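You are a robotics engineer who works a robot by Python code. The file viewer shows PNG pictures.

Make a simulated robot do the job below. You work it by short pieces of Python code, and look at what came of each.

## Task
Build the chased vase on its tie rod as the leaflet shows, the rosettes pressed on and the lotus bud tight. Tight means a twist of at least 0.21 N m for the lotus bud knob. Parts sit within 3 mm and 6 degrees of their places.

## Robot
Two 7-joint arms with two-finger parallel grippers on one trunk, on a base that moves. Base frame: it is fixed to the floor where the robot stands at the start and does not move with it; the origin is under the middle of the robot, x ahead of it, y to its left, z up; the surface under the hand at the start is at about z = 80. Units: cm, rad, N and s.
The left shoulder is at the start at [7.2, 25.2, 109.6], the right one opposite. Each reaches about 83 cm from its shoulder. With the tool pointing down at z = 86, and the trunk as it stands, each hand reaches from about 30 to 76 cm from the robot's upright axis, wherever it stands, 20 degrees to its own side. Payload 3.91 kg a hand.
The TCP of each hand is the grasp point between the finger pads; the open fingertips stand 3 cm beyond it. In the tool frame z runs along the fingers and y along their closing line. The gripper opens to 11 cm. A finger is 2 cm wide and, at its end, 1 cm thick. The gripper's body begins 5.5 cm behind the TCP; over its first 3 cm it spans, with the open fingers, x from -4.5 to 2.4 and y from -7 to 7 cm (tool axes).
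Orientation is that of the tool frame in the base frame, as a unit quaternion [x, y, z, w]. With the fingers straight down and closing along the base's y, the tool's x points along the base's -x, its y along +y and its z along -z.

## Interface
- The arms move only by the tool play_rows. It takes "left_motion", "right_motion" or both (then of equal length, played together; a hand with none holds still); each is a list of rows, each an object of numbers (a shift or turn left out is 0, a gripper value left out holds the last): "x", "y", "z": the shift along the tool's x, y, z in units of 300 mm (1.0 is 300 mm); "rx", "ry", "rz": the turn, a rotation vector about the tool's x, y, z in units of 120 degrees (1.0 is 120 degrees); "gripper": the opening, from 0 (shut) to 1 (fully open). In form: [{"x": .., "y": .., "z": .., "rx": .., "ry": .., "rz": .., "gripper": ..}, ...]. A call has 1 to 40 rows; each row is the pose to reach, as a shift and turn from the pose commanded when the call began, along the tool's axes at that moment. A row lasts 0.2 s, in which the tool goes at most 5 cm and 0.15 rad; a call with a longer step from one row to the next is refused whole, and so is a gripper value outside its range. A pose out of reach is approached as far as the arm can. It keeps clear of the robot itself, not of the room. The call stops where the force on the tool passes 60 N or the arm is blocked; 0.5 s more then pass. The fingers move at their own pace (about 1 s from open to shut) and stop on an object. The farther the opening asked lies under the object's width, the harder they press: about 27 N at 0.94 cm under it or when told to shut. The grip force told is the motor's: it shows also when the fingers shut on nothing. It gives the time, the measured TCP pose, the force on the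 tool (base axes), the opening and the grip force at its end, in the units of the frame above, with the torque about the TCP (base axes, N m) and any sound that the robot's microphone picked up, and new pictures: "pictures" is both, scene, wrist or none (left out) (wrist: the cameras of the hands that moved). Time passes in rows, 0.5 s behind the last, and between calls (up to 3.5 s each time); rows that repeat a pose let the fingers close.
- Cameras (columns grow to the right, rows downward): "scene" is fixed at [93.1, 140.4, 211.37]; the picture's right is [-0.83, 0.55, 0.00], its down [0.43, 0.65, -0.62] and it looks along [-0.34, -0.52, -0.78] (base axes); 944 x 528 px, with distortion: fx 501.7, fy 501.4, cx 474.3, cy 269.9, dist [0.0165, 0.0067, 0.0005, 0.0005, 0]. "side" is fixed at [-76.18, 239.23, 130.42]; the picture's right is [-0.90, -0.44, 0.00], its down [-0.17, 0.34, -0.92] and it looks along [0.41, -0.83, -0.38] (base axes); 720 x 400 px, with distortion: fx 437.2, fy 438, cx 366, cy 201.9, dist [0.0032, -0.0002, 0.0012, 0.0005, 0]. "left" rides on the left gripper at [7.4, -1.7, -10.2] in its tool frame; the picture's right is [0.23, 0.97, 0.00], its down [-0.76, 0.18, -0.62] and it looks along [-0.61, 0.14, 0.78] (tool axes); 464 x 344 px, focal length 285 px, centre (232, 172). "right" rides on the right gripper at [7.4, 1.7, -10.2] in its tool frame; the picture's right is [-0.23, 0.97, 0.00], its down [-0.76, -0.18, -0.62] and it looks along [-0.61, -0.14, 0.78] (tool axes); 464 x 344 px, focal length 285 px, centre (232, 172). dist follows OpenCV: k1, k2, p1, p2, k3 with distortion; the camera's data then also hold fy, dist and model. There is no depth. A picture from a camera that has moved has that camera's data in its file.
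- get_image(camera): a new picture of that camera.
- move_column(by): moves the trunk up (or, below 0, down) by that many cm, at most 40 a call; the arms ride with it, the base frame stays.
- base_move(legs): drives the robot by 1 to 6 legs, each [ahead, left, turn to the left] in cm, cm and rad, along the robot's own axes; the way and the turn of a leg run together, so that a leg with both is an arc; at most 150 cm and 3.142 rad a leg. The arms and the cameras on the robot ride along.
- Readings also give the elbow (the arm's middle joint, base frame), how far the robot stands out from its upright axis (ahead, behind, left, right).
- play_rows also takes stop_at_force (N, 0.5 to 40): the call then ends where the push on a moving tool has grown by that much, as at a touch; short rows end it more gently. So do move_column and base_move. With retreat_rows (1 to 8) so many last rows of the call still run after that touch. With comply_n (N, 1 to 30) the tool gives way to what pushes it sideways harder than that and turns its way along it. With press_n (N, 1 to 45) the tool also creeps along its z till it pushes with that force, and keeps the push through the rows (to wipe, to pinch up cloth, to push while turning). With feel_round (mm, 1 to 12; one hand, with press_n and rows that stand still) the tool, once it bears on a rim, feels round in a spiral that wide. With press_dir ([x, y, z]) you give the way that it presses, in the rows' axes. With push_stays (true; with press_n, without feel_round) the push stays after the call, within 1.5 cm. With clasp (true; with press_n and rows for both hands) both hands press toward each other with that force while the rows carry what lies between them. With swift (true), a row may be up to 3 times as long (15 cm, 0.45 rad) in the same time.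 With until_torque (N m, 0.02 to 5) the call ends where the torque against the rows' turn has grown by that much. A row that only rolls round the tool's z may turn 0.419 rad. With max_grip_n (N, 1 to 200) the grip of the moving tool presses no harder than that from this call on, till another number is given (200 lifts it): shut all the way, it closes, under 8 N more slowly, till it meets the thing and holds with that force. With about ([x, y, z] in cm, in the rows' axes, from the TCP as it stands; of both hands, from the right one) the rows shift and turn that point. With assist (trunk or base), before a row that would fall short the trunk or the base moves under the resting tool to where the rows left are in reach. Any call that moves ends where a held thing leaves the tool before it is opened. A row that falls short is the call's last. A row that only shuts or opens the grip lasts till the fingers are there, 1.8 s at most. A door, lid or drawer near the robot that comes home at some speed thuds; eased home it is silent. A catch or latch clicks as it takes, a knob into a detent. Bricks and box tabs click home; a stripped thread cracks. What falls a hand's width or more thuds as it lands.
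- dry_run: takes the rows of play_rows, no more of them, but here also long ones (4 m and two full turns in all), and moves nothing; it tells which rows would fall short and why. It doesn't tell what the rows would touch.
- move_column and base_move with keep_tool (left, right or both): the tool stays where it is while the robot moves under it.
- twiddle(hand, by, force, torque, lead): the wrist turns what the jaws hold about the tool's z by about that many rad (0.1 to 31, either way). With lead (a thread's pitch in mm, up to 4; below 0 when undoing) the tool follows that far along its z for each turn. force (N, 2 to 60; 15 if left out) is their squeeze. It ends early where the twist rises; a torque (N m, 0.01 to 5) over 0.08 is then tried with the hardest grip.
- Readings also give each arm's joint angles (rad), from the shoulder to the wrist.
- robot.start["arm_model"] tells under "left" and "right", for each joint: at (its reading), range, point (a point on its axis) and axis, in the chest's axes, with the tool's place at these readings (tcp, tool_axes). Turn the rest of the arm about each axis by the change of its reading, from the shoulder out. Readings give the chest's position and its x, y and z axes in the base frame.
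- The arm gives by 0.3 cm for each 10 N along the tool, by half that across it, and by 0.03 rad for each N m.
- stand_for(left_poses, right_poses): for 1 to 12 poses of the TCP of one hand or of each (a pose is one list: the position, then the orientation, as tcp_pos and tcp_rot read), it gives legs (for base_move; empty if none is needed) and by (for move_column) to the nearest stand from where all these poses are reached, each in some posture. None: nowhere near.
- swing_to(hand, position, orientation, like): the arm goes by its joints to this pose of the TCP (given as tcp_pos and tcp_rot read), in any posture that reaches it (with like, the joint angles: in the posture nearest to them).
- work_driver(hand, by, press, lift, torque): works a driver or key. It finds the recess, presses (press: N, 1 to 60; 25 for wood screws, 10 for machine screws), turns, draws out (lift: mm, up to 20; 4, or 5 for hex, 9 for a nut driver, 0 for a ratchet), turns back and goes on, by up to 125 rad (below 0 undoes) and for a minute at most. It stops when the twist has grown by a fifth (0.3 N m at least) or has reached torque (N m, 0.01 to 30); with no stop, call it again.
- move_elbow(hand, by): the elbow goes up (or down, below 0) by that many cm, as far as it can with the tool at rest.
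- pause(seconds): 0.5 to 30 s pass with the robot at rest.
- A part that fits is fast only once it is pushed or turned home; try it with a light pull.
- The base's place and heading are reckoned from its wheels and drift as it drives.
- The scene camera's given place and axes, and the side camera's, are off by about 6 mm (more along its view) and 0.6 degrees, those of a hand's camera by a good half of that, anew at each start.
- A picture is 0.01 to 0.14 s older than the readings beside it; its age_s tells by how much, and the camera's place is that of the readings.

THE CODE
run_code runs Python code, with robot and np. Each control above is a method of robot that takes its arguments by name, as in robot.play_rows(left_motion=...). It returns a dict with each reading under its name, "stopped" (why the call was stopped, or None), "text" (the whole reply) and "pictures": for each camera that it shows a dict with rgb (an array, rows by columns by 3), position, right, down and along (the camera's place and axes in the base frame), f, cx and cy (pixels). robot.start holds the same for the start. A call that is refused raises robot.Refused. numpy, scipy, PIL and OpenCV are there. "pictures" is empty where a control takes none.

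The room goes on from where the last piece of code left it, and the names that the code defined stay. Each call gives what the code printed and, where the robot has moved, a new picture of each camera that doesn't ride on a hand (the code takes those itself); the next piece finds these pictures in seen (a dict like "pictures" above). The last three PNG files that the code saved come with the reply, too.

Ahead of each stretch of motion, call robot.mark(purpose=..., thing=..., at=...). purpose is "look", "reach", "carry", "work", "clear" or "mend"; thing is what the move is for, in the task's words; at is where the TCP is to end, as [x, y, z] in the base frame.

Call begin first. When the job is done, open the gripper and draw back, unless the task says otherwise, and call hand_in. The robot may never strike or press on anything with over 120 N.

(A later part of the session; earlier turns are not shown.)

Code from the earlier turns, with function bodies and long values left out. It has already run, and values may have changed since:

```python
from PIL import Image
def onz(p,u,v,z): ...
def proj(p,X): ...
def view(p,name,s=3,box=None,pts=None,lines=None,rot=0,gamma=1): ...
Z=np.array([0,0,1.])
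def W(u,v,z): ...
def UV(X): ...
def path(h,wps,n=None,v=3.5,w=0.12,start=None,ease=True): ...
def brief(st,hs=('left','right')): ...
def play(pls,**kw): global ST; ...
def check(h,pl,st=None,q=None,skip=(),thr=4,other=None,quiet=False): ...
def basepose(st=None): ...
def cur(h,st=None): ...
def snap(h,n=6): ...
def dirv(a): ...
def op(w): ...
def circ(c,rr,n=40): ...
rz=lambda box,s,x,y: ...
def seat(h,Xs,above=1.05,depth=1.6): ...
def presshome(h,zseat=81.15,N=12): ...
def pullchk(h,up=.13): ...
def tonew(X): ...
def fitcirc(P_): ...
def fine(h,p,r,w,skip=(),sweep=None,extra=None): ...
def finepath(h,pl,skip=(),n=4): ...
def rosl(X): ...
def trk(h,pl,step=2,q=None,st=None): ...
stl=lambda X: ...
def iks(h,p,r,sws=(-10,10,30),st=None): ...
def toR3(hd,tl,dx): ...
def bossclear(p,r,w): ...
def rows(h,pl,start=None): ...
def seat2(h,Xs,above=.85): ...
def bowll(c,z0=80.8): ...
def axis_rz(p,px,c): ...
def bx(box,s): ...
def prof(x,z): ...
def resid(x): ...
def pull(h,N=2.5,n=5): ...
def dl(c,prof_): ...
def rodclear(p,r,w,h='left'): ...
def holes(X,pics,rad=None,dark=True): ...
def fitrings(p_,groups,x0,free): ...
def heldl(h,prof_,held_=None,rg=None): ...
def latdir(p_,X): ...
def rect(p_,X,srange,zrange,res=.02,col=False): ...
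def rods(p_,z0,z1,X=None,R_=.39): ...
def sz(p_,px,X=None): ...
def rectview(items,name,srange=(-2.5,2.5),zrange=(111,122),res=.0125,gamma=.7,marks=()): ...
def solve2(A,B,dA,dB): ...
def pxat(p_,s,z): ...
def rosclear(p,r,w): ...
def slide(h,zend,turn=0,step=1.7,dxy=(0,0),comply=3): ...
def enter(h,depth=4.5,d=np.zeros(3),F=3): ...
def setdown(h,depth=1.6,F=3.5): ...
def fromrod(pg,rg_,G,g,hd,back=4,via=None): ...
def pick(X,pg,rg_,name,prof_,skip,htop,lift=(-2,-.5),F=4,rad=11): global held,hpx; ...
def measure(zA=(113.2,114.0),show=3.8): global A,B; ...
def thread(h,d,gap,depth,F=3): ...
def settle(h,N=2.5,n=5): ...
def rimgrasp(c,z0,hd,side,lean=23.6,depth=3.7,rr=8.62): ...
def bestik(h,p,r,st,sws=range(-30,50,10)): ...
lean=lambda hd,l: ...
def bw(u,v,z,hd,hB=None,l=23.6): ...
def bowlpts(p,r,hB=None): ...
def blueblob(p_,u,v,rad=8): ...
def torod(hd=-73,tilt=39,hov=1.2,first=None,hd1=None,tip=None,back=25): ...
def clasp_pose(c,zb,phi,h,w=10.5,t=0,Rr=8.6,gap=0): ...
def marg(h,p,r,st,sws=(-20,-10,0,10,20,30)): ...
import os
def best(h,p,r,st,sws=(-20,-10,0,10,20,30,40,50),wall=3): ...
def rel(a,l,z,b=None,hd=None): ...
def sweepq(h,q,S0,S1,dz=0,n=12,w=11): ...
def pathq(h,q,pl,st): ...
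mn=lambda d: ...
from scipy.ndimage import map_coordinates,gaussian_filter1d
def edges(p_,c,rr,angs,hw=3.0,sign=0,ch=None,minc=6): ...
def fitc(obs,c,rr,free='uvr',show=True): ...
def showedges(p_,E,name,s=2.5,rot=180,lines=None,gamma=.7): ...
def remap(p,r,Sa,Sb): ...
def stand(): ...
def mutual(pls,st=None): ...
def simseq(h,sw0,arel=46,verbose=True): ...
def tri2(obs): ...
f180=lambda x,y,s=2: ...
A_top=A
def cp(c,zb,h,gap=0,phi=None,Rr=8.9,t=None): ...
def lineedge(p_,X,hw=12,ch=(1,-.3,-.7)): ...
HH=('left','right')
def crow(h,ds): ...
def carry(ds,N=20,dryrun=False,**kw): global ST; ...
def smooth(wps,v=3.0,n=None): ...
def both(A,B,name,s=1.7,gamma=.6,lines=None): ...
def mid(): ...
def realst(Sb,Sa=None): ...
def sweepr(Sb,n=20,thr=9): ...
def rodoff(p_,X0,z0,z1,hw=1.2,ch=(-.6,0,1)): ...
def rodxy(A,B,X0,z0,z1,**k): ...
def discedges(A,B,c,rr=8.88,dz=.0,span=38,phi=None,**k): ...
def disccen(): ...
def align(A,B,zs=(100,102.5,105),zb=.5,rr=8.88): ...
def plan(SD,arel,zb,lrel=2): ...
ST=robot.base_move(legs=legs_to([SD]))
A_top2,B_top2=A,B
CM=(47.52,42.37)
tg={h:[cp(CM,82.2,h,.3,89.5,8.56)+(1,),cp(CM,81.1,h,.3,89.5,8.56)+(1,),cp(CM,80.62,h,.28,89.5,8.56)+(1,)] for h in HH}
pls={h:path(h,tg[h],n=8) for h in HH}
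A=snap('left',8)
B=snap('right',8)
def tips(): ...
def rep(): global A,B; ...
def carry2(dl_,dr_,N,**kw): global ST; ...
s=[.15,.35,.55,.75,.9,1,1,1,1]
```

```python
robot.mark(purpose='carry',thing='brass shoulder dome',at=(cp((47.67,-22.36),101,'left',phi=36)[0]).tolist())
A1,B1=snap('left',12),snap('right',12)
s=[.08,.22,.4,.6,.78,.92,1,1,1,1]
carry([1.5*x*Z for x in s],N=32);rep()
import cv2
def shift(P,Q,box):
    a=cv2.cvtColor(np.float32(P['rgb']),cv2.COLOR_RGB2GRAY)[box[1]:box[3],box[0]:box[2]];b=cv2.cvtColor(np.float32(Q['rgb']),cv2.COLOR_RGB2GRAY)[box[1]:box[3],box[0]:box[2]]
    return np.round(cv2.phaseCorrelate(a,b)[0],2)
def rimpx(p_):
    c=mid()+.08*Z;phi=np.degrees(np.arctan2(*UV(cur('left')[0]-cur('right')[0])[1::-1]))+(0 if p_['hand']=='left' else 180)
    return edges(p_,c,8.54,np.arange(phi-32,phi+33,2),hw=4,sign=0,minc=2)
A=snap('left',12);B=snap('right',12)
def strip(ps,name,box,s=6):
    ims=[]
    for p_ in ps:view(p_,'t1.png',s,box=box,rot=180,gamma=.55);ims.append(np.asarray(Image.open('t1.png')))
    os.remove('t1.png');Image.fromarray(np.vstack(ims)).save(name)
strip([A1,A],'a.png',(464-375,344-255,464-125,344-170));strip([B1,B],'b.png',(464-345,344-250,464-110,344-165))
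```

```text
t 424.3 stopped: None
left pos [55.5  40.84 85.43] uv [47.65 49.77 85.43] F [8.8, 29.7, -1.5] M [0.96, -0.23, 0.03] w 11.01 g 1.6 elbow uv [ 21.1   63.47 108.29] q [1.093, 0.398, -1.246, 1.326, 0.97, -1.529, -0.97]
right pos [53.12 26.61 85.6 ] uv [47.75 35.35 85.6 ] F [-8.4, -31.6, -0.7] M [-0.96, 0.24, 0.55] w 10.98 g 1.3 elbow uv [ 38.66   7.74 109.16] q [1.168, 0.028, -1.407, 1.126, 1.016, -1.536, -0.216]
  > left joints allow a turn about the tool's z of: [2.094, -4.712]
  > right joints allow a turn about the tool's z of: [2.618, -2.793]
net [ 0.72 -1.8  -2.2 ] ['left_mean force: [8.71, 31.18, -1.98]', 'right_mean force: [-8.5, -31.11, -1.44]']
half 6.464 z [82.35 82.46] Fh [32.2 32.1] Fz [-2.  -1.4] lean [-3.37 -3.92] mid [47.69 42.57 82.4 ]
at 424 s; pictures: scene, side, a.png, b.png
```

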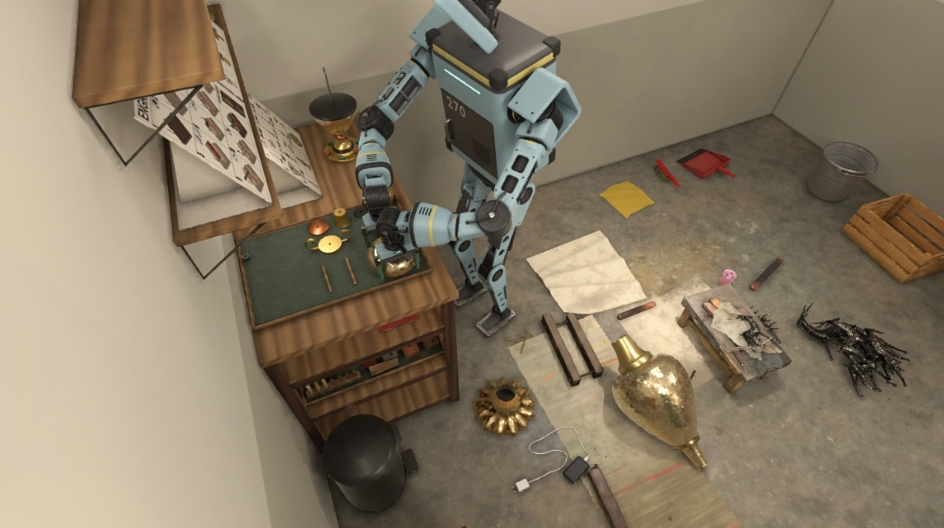

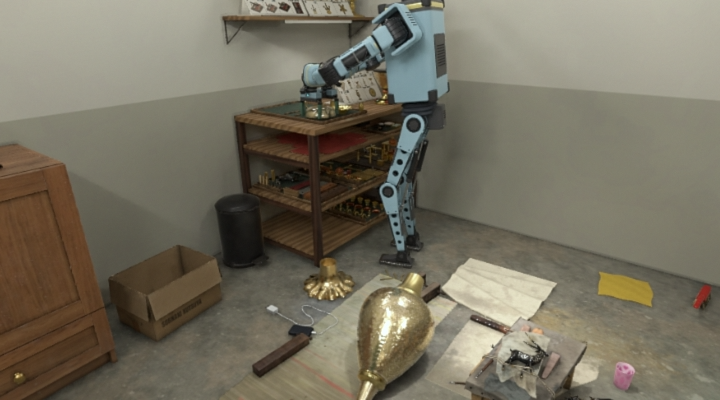

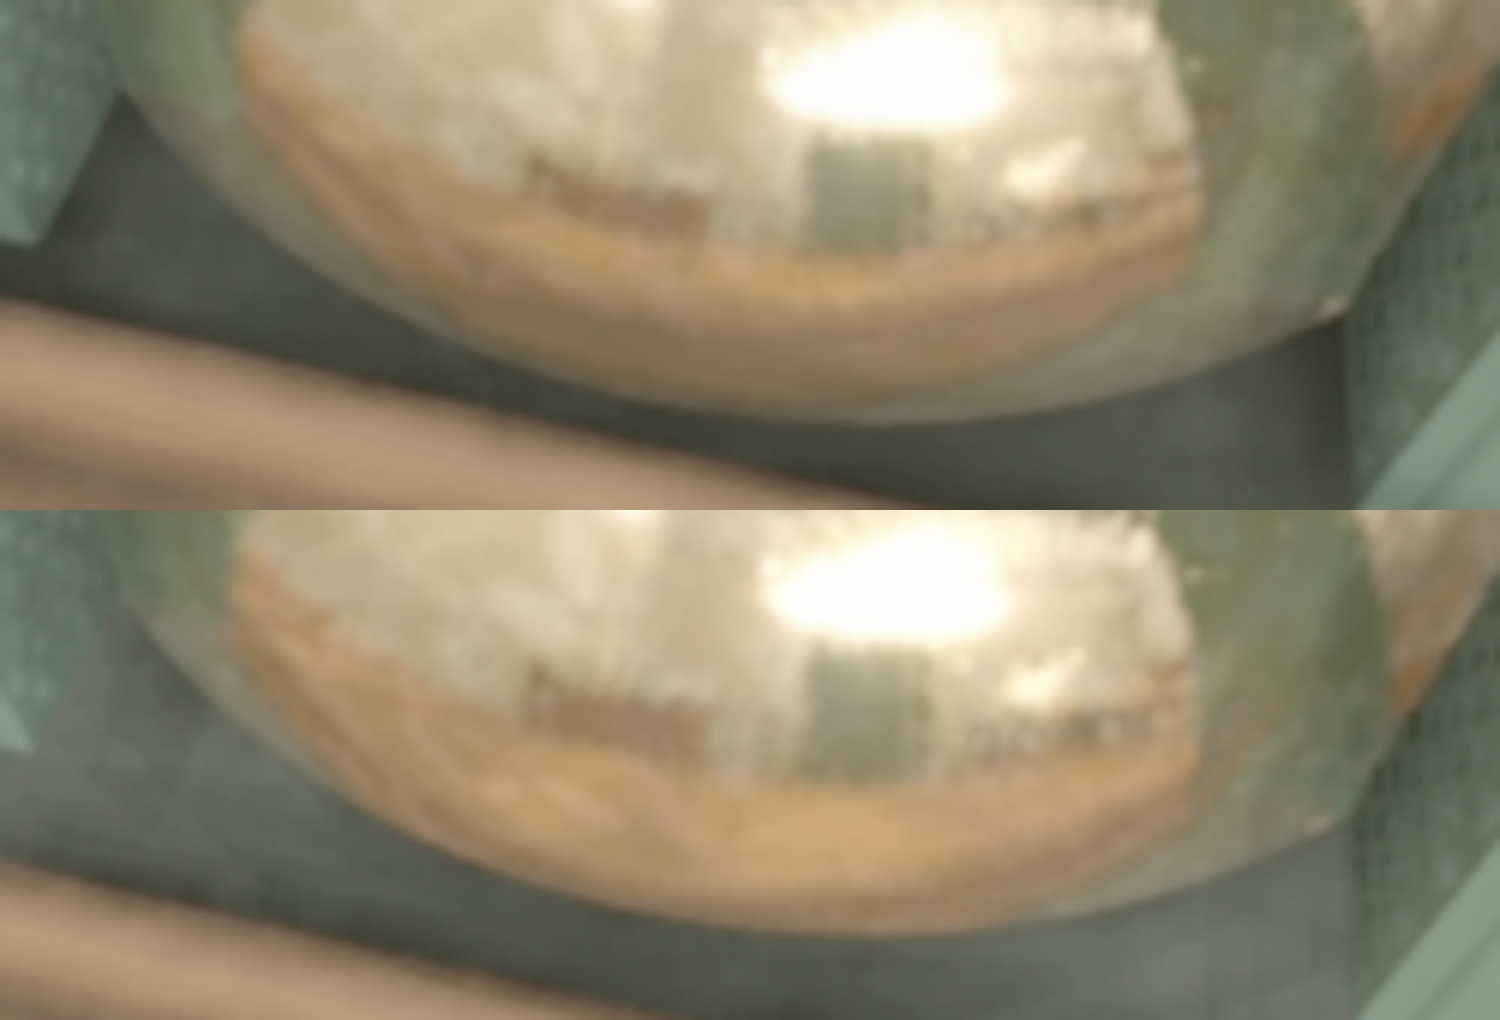

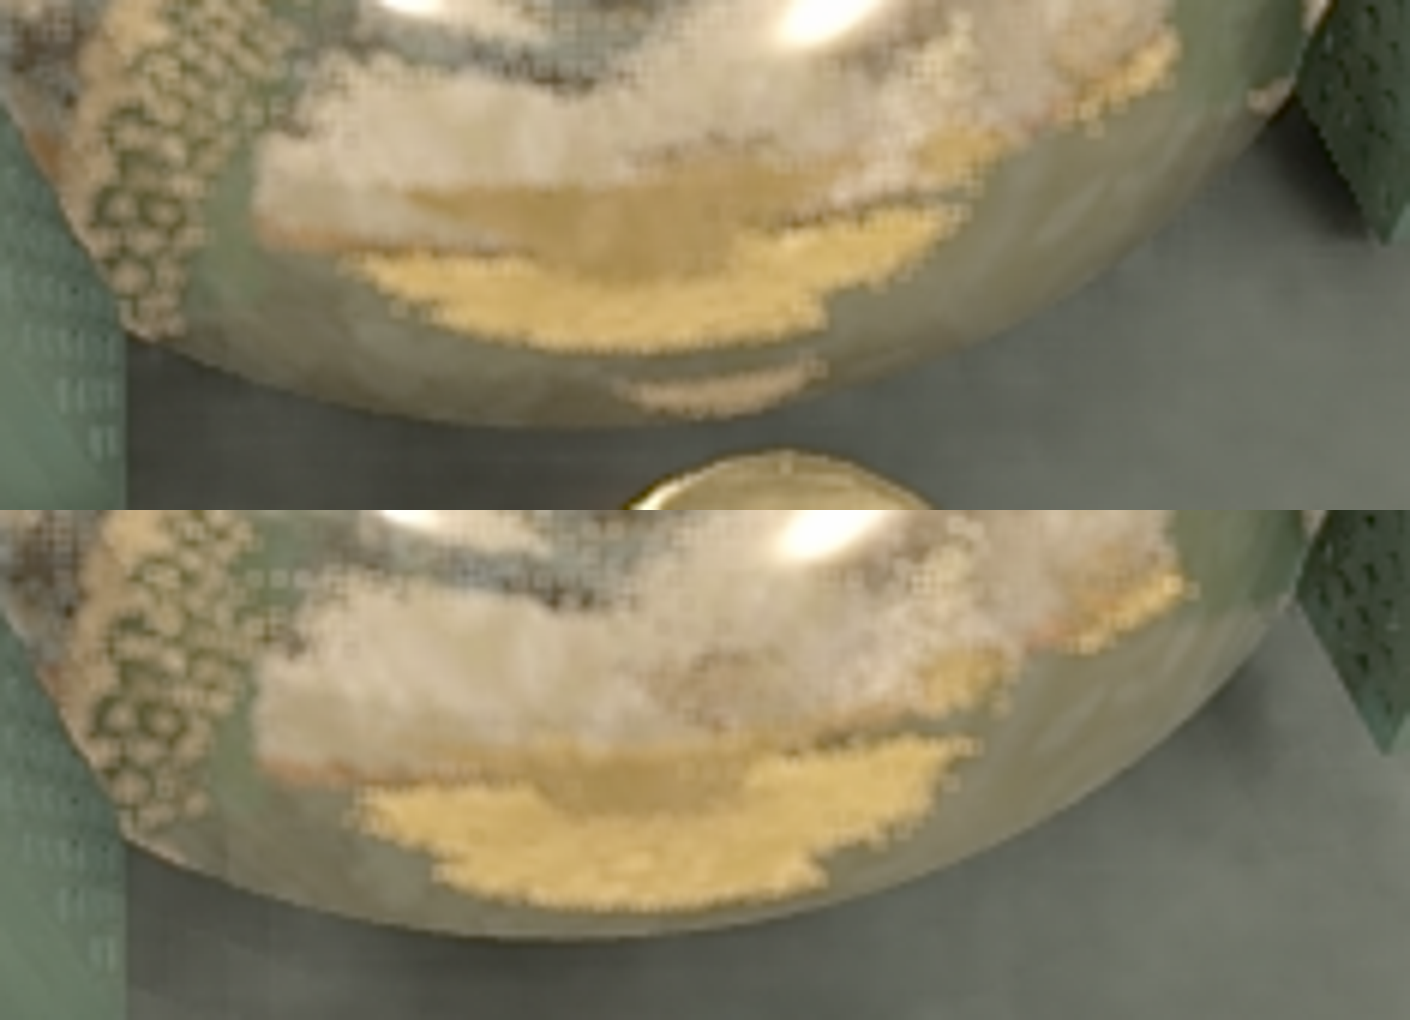

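```python
def rimrel(p_,ref=None):
    """edge offsets (px, outward) of the dome's rim against fixed picture normals"""
    h=p_['hand']
    if ref is None:
        c=mid()+.08*Z;phi=np.degrees(np.arctan2(*UV(cur('left')[0]-cur('right')[0])[1::-1]))+(0 if h=='left' else 180);ref=[]
        for a in np.arange(phi-32,phi+33,2):
            x=proj(p_,c+8.54*dirv(a))[0];t=proj(p_,c+8.54*dirv(a+.5))[0]-x;t/=np.linalg.norm(t);n=np.array([t[1],-t[0]])
            if n@(proj(p_,c+8.64*dirv(a))[0]-x)<0:n=-n
            ref.append((x,t,n))
    im=np.asarray(p_['rgb'],float);s=np.arange(-6,6.01,.05);o=[]
    for x,t,n in ref:
        P=x+s[:,None]*n;v=np.mean([[map_coordinates(im[...,k],(P+t*q)[:,::-1].T,order=1) for k in range(3)] for q in(-2,-1,0,1,2)],0)
        g=np.linalg.norm(gaussian_filter1d(v,12,axis=1,order=1),axis=0);g[:50]=0;g[-50:]=0;o.append(s[g.argmax()])
    return np.array(o),ref
rA,refA=rimrel(A);rB,refB=rimrel(B)
def slip():
    a=rimrel(A,refA)[0]-rA;b=rimrel(B,refB)[0]-rB;print('slip px L %.2f R %.2f'%(np.median(a),np.median(b)),[np.round([np.median(x[i:i+11]) for i in(0,11,22)],2).tolist() for x in(a,b)])
print(np.median(rimrel(A1,refA)[0]-rA),np.median(rimrel(B1,refB)[0]-rB),np.median(rA),np.median(rB))
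ST=robot.pause(seconds=4);brief(ST,list(HH));rep();A=snap('left',12);B=snap('right',12);slip()
```

```text
-0.14999999999999947 -0.1999999999999993 1.6499999999999728 -0.5500000000000194
t 428.3 stopped: None
left pos [55.49 40.85 85.41] uv [47.64 49.78 85.41] F [8.8, 30.6, -1.6] M [0.96, -0.22, -0.02] w 11.01 g 1.8 elbow uv [ 21.1   63.47 108.29] q [1.093, 0.398, -1.246, 1.325, 0.97, -1.527, -0.97]
right pos [53.11 26.61 85.58] uv [47.74 35.34 85.58] F [-8.5, -30.8, -1.6] M [-0.96, 0.26, 0.56] w 10.99 g 1.8 elbow uv [ 38.5    7.69 109.43] q [1.168, 0.028, -1.407, 1.126, 1.016, -1.534, -0.216]
half 6.464 z [82.33 82.44] Fh [31.9 31.9] Fz [-1.7 -1.4] lean [-3.36 -3.92] mid [47.68 42.57 82.38]
slip px L 0.00 R 0.00 [[0.0, 0.0, 0.0], [0.0, 0.0, 0.0]]
at 428 s; pictures: scene, side
```

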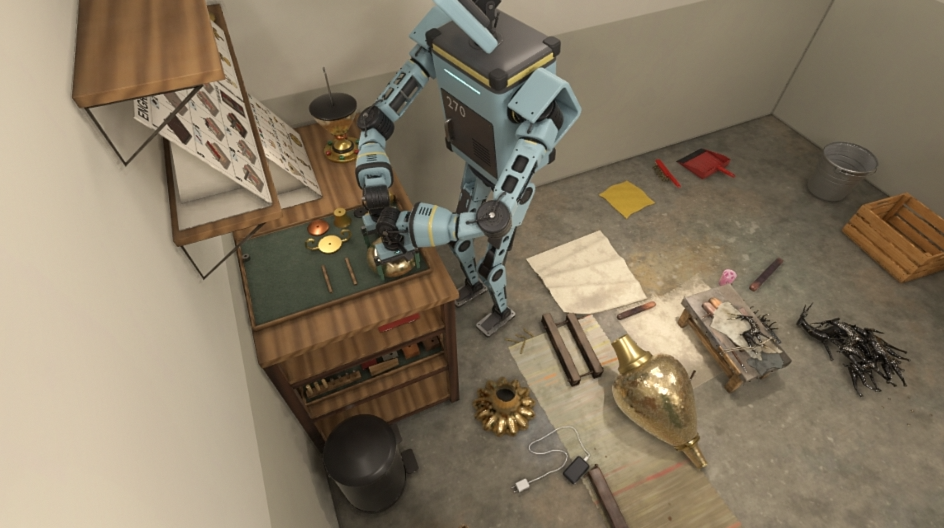

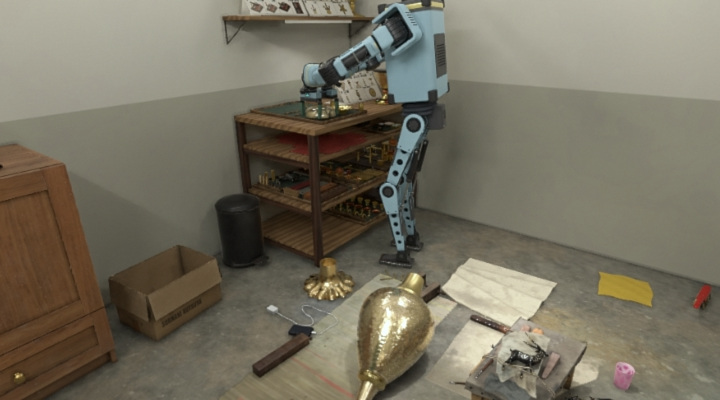

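```python
ls=[np.array([W(u,v-(u-47)*.008,z) for u in np.linspace(38,62,12)]) for v,z in [(51.7,81.8),(52.5,81.8),(52.5,80.0)]]
view(A,'a.png',3.2,box=(0,0,464,130),rot=180,gamma=.7,lines=ls)
# slats and rim in the earlier top pictures
fB=lambda x,y:(464-(x-788)/1.7-.5,344-y/1.7-.5);fA=lambda x,y:(464-x/1.7-.5,344-y/1.7-.5)
print([UV(onz(B_top2,*fB(*q),81.85)).round(1).tolist() for q in [(1318,363),(1380,472),(1397,350),(1473,454)]])
ls2=[np.array([W(u,v-(u-47)*.008,z) for u in np.linspace(36,62,12)]) for v,z in [(51.45,80.85),(51.45,81.8),(52.25,81.8)]]
view(B_top2,'b.png',9,box=(464-290,344-235,464-130,344-185),rot=180,gamma=.8,lines=ls2)
ls3=[np.array([W(u,v-(u-47)*.012,z) for u in np.linspace(36,62,12)]) for v,z in [(51.4,81.8),(52.2,81.8),(52.2,80)]]
view(A_top,'c.png',7,box=(464-400,0,464-190,60),rot=180,gamma=.8,lines=ls3)
```

```text
[[61.7, 47.6, 81.8], [61.8, 36.2, 81.8], [69.5, 47.4, 81.8], [69.4, 36.1, 81.8]]
at 428 s; pictures: a.png, b.png, c.png
```

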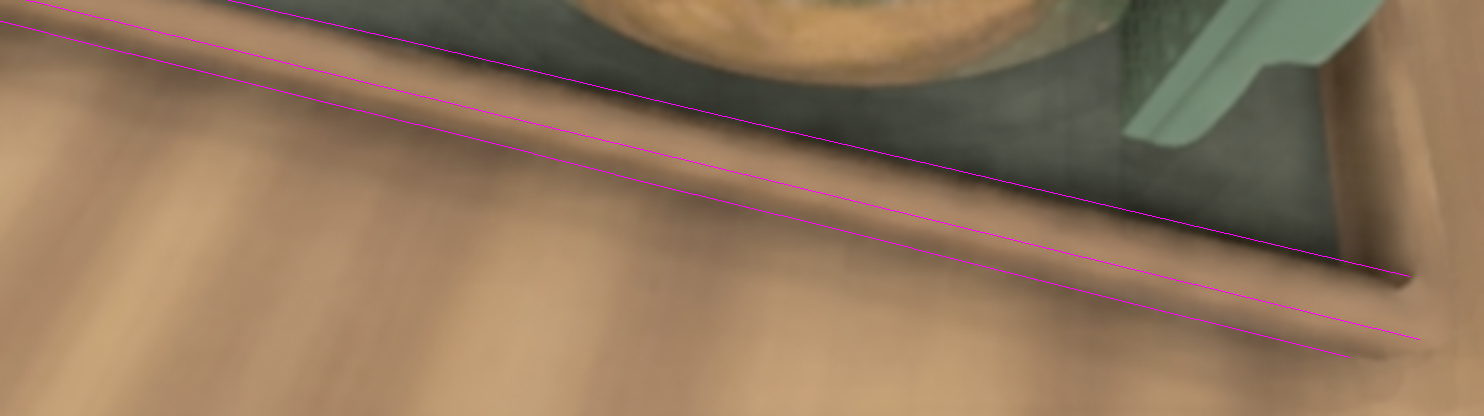

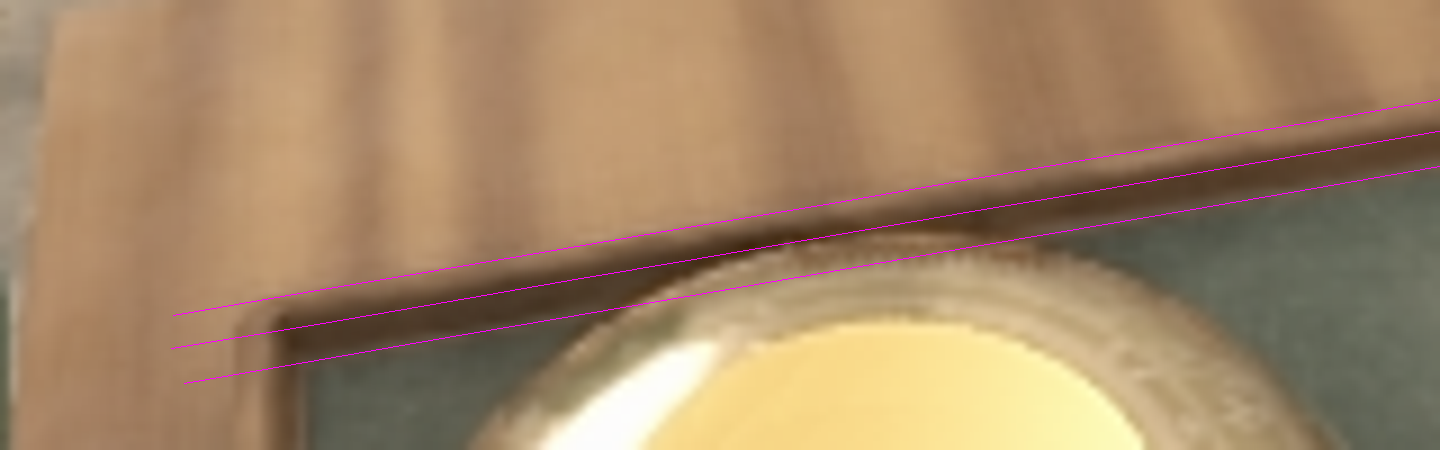

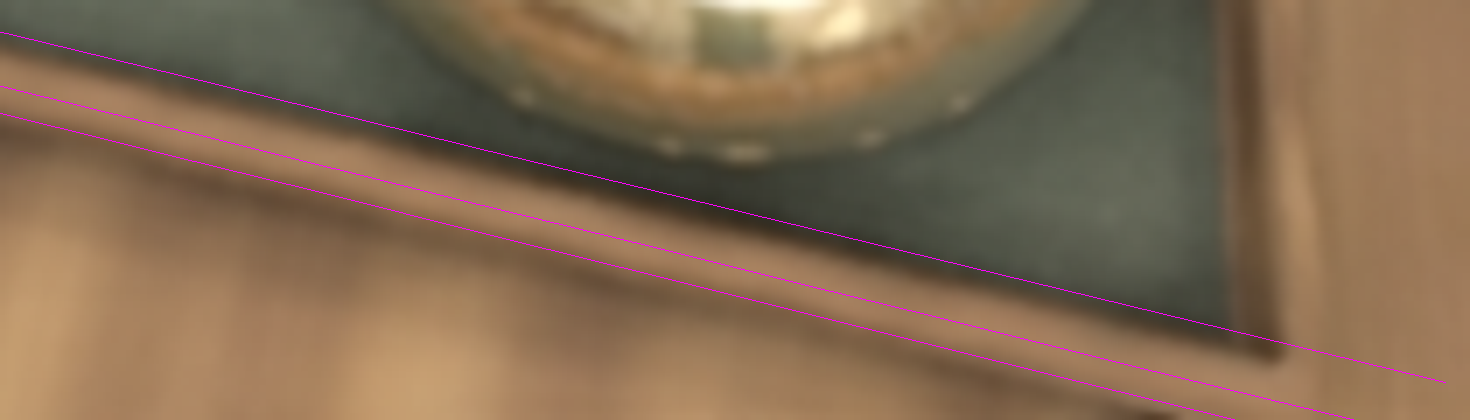

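```python
tgt=W(48.7,52.12,82.55);d=tgt-mid();ds=smooth([d*[.1,.1,0]+.45*Z,d*[.8,.8,0]+.45*Z,d],v=.75);ds+=[ds[-1]]*2;print(len(ds))
for h in HH:
    p,r=cur(h);check(h,[(p+x,r,1) for x in ds],thr=2,skip=('dome',))
t=carry(ds,dryrun=True);print(t)
if t.startswith('every'):
    robot.mark(purpose='mend',thing='brass shoulder dome',at=(cur('left')[0]+d).tolist())
    carry(ds,N=32);rep();A=snap('left',12);B=snap('right',12);slip()
    ls=[np.array([W(u,v-(u-47)*.008,z) for u in np.linspace(38,62,12)]) for v,z in [(51.7,81.8),(52.55,81.8)]]
    both(A,B,'a.png',lines=ls)
```

```text
17
left n 17 err 0.01 0.000 q [ 1.12  0.51 -1.21  1.2   1.03 -1.47 -1.19] margin 0.48 j6 dq 0.02 elb [ 20.  67. 110.] {}
right n 17 err 1.09 0.003 q [ 1.29 -0.38 -1.56  0.45  1.22 -1.37 -0.41] margin 0.02 j2 dq 0.18 elb [ 34.  20. 114.] {'other': (-5.4, 'wrist/wrist', 13)}
right hand would fall short: row 12, 13, 14, 15, 16, 17 (row 12: the arm would meet the robot's body; short by 0.7 cm and 0.0 rad; the last pose is in reach with the trunk moved by -15.0 cm; with assist the robot looks for a place from which the rows are in reach)
at 428 s; pictures: scene, side
```

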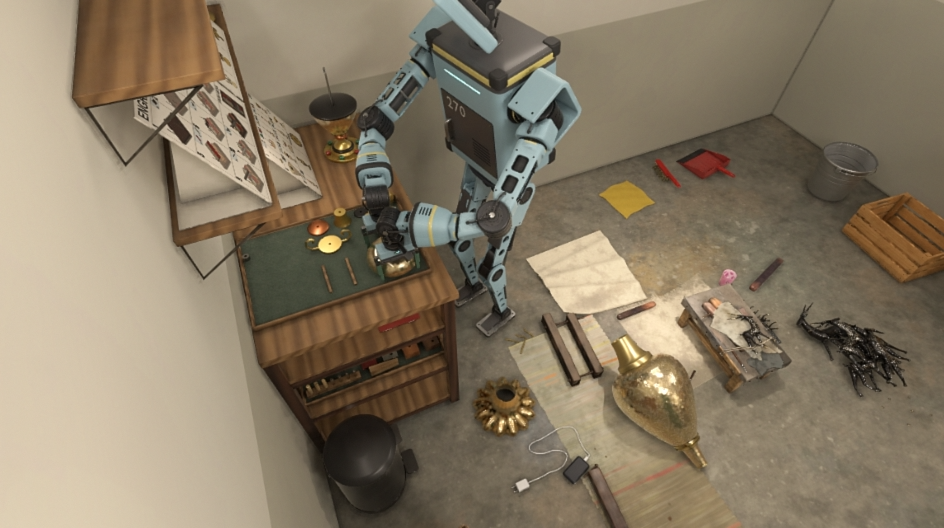

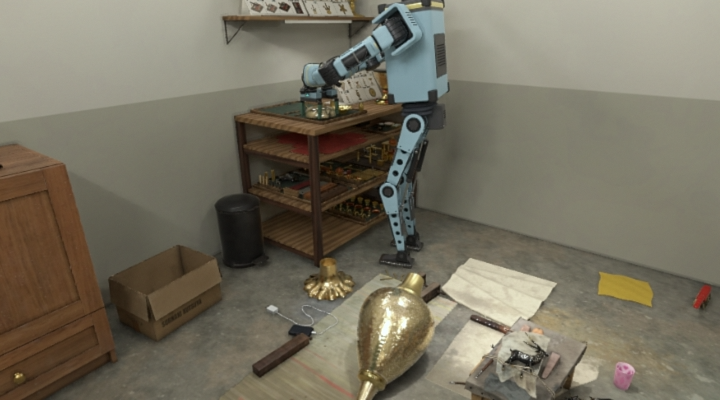

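```python
for tg_ in [(37.8,42.5),(37.8,41.5)]:
    d=W(*tg_,82.55)-mid();ds=smooth([d*[.1,.1,0]+.45*Z,d*[.8,.8,0]+.45*Z,d,d-1.6*Z],v=.75)
    for h in HH:
        p,r=cur(h);q,c,m,e=pathq(h,ST[h+'_joint angles'],[(p+x,r,1) for x in ds],ST);print(h,q.round(2),m,e)
    print(tg_,carry(ds,dryrun=True))
ls=[np.array([W(u+(v-42)*.008,v,z) for v in np.linspace(30,53,12)]) for u,z in [(38.1,80.85),(38.1,81.8),(37.25,81.8),(34,80)]]
view(B,'a.png',2.5,rot=180,gamma=.7,lines=ls);view(A,'b.png',2.5,rot=180,gamma=.7,lines=ls)
view(A_top2,'c.png',6,box=(464-380,0,464-270,200),rot=180,gamma=.8,lines=ls)
```

```text
left [ 0.95  0.62 -1.27  1.74  0.91 -1.55 -0.78] 0.42325176574259693 0.010415692819103439
right [ 1.06  0.06 -1.48  1.43  0.94 -1.6   0.05] 0.3766813970891658 0.00847386209346118
(37.8, 42.5) every row is in reach
left [ 0.95  0.6  -1.28  1.74  0.91 -1.56 -0.76] 0.41423283849255443 0.009904946125034005
right [ 1.06  0.09 -1.48  1.47  0.94 -1.6   0.06] 0.37272065909733265 0.00891039119132922
(37.8, 41.5) every row is in reach
at 428 s; pictures: scene, side, a.png, b.png, c.png
```

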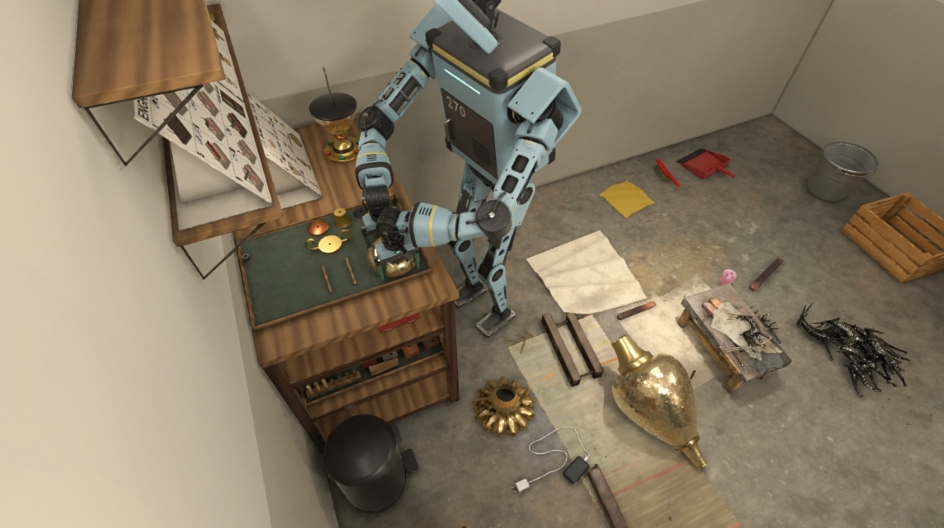

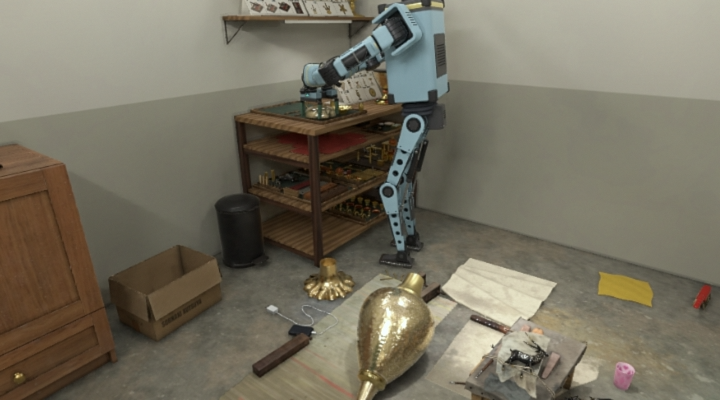

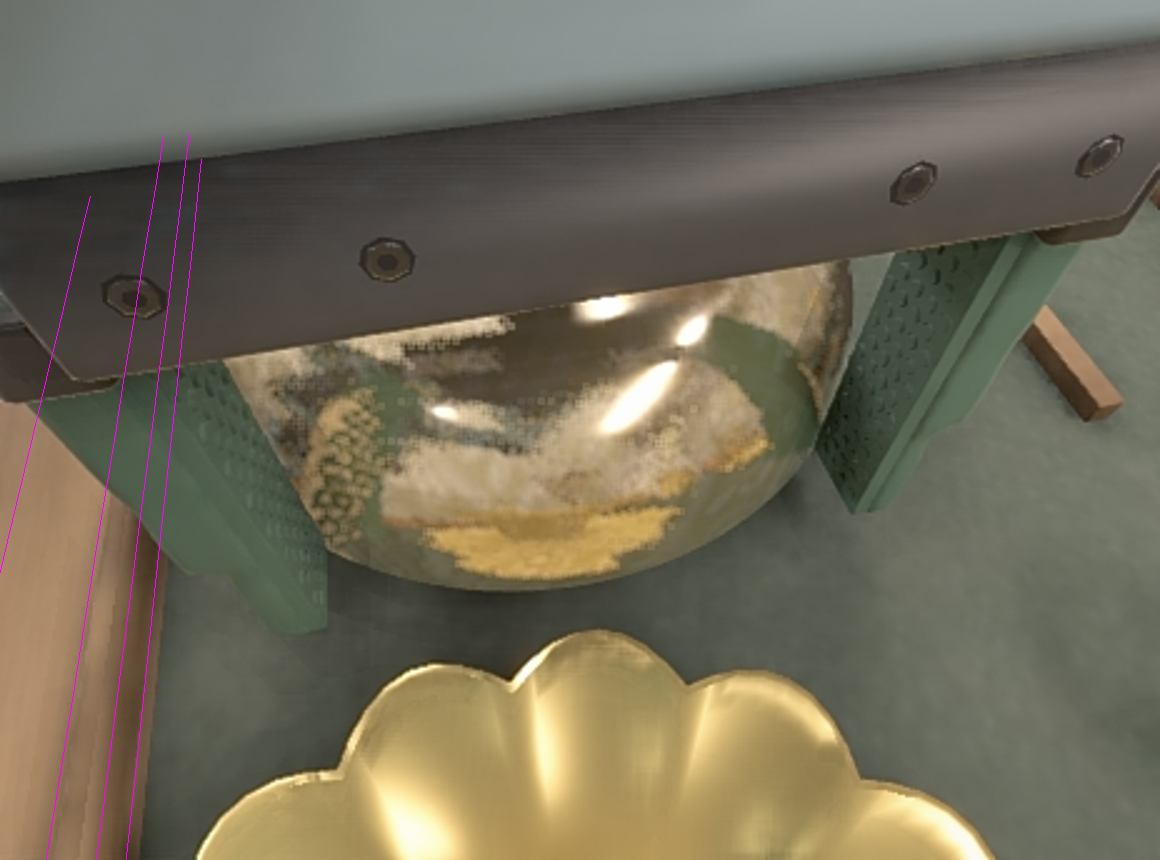

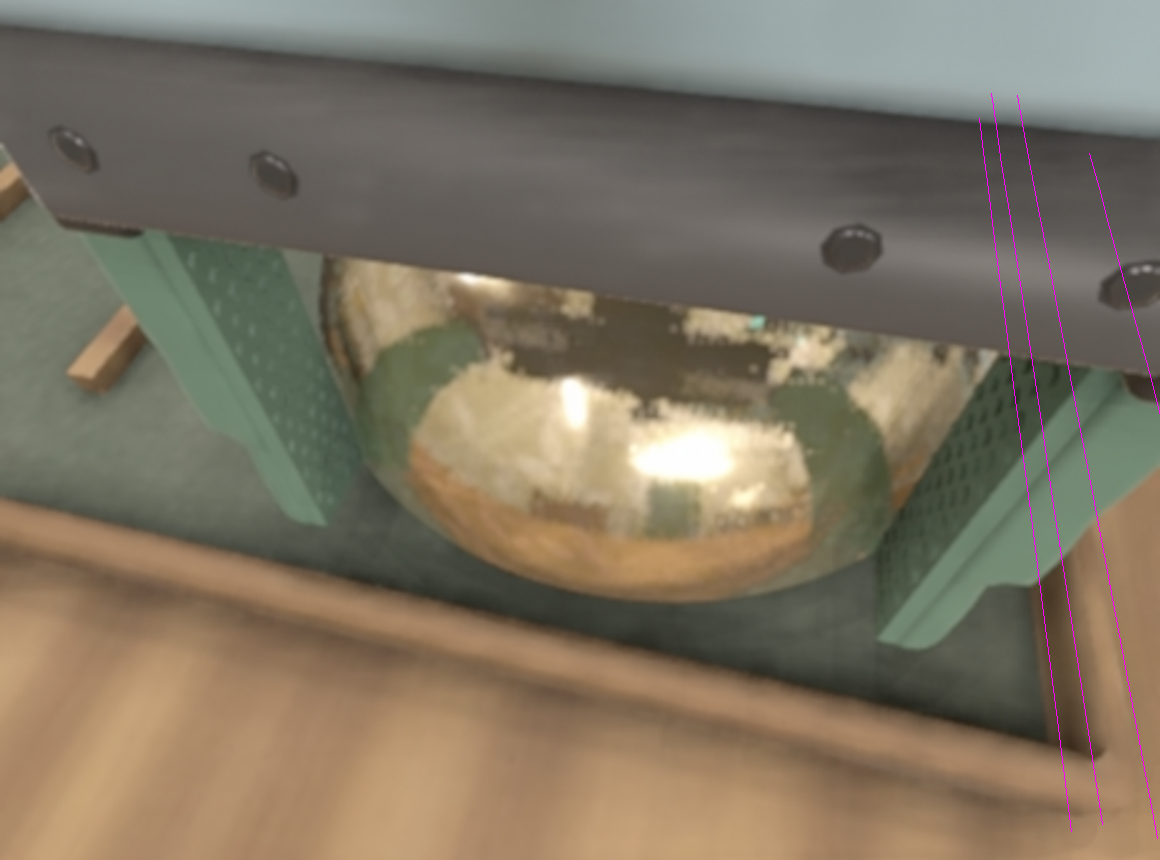

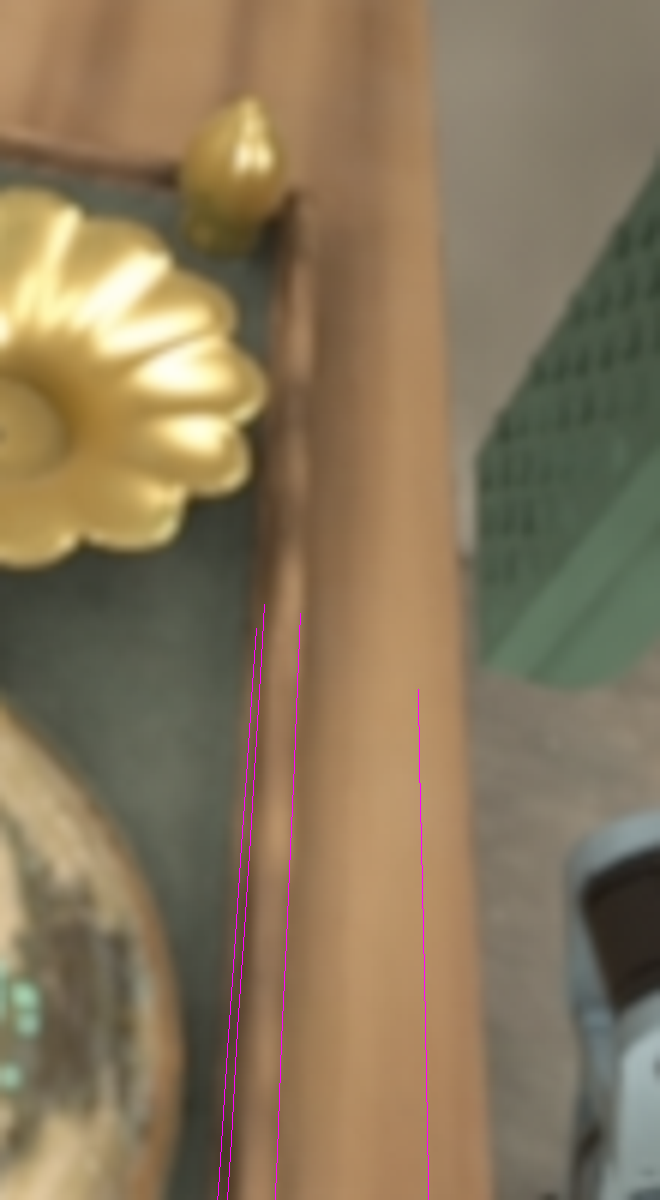

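```python
tgt=W(38.6,43.8,82.5);d=tgt-mid();ds=smooth([d*[.1,.1,0]+.4*Z,d*[.8,.8,0]+.4*Z,d],v=.75);ds+=[ds[-1]]*2;print(len(ds))
t=carry(ds+[d-1.6*Z],dryrun=True);print(t)
if t.startswith('every'):
    robot.mark(purpose='mend',thing='brass shoulder dome',at=(cur('left')[0]+d).tolist())
    carry(ds,N=32);rep();A=snap('left',12);B=snap('right',12);slip()
    ls=[np.array([W(u,v-(u-47)*.008,z) for u in np.linspace(37.4,55,12)]) for v,z in [(51.7,81.8),(52.55,81.8)]]+[np.array([W(u+(v-42)*.008,v,z) for v in np.linspace(25,52.6,12)]) for u,z in [(38.3,81.8),(37.45,81.8)]]
    view(A,'a.png',2.5,rot=180,gamma=.7,lines=ls);view(B,'b.png',2.5,rot=180,gamma=.7,lines=ls)
```

```text
17
every row is in reach
t 431.9 stopped: None
left pos [46.79 43.66 85.7 ] uv [38.59 51.05 85.7 ] F [7.6, 30.3, -2.5] M [0.97, -0.23, -0.09] w 11.02 g 1.7 elbow uv [ 14.63  68.99 107.54] q [0.972, 0.63, -1.241, 1.738, 0.944, -1.574, -0.812]
right pos [44.35 29.42 85.64] uv [38.63 36.61 85.64] F [-6.6, -30.2, -1.3] M [-0.93, 0.25, 0.35] w 10.99 g 1.5 elbow uv [ 37.48   7.27 106.8 ] q [1.086, 0.03, -1.445, 1.4, 0.953, -1.623, 0.038]
  > left joints allow a turn about the tool's z of: [2.269, -4.712]
  > right joints allow a turn about the tool's z of: [2.618, -2.967]
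net [ 0.97  0.27 -3.8 ] ['left_mean force: [6.61, 31.04, -1.8]', 'right_mean force: [-6.44, -30.42, -1.26]']
half 6.499 z [82.6  82.63] Fh [31.7 31.1] Fz [-1.8 -1.3] lean [-3.42 -3.92] mid [38.58 43.8  82.61]
slip px L 0.05 R 0.15 [[0.25, 0.0, -0.05], [0.1, 3.3, 0.15]]
at 432 s; pictures: scene, side, a.png, b.png
```

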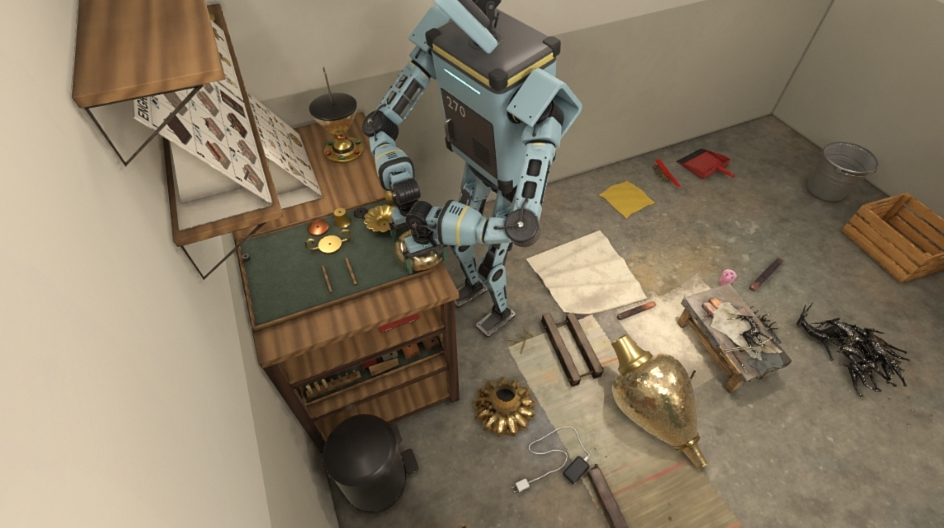

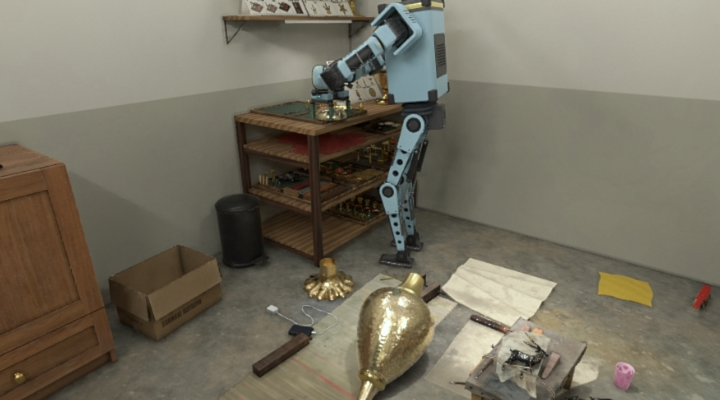

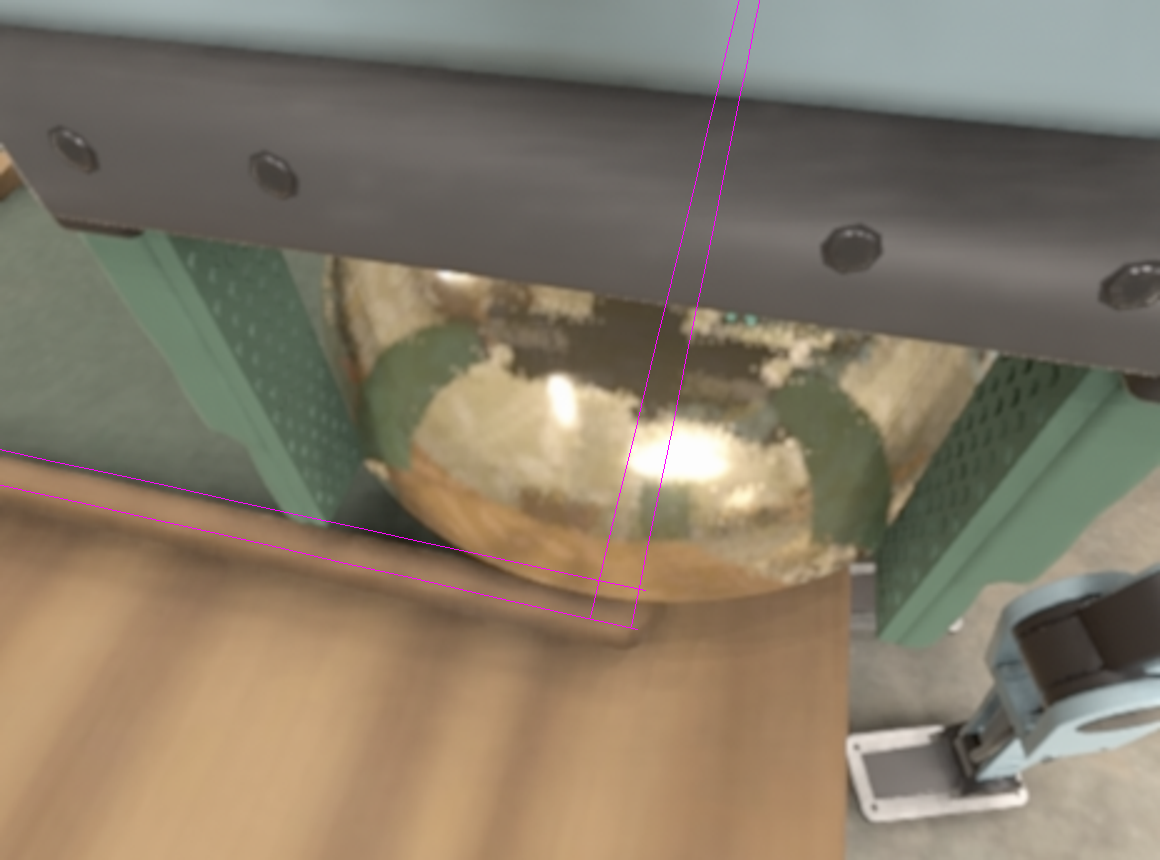

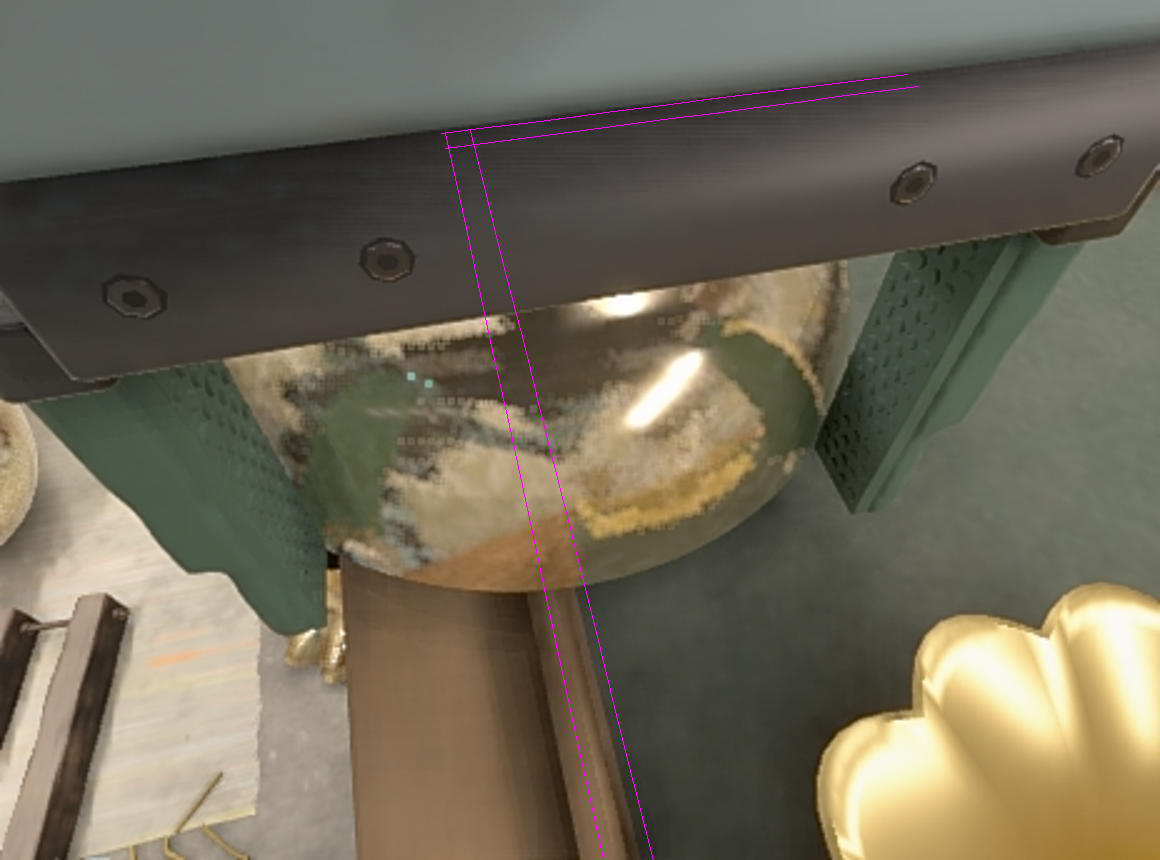

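```python
dxy=W(-.15,.05,0)
ds=[dxy*min(1,z/.3)-z*Z for z in [.1,.22,.34,.46,.56,.66,.76,.86,.96,1.06,1.16,1.26]]
carry(ds,N=32,stop_at_force=3);rep();tips()
both(A,B,'a.png',lines=dl(mid()*[1,1,0],[(8.54,81.9)]))
```

```text
t 434.4 stopped: stopped in row 10 (left hand): the force on the tool changed by as much as was asked; the commanded pose now lies on the row's line, as far along as the tool got
left pos [46.57 43.83 84.74] uv [38.34 51.18 84.74] F [0.1, 1.6, -1.0] M [0.05, 0.0, 0.01] w 10.92 g 0.1 elbow uv [ 14.12  69.04 107.15] q [0.962, 0.628, -1.251, 1.728, 0.927, -1.559, -0.812]
right pos [44.16 29.5  84.95] uv [38.43 36.65 84.95] F [-0.8, -2.1, -0.4] M [-0.04, 0.0, 0.11] w 10.96 g 0.4 elbow uv [ 36.79   7.13 106.48] q [1.075, 0.021, -1.456, 1.379, 0.942, -1.614, 0.031]
  > left joints allow a turn about the tool's z of: [2.269, -4.712]
  > right joints allow a turn about the tool's z of: [3.142, -3.142]
  > stopped in row 10 (left hand): the force on the tool changed by as much as was asked; the commanded pose now lies on the row's line, as far along as the tool got
net [-0.6  -0.61 -1.4 ] []
half 6.621 z [81.67 81.82] Fh [1.6 2.2] Fz [-1.  -0.4] lean [-3.7  -4.47] mid [38.38 43.89 81.75]
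left [[32.89, 50.49, 81.69], [43.85, 50.54, 81.66], [32.88, 52.35, 81.81], [43.84, 52.4, 81.78]]
right [[43.87, 37.24, 81.8], [32.91, 37.31, 81.84], [43.86, 35.38, 81.94], [32.9, 35.45, 81.98]]
at 434 s; pictures: scene, side, a.png
```

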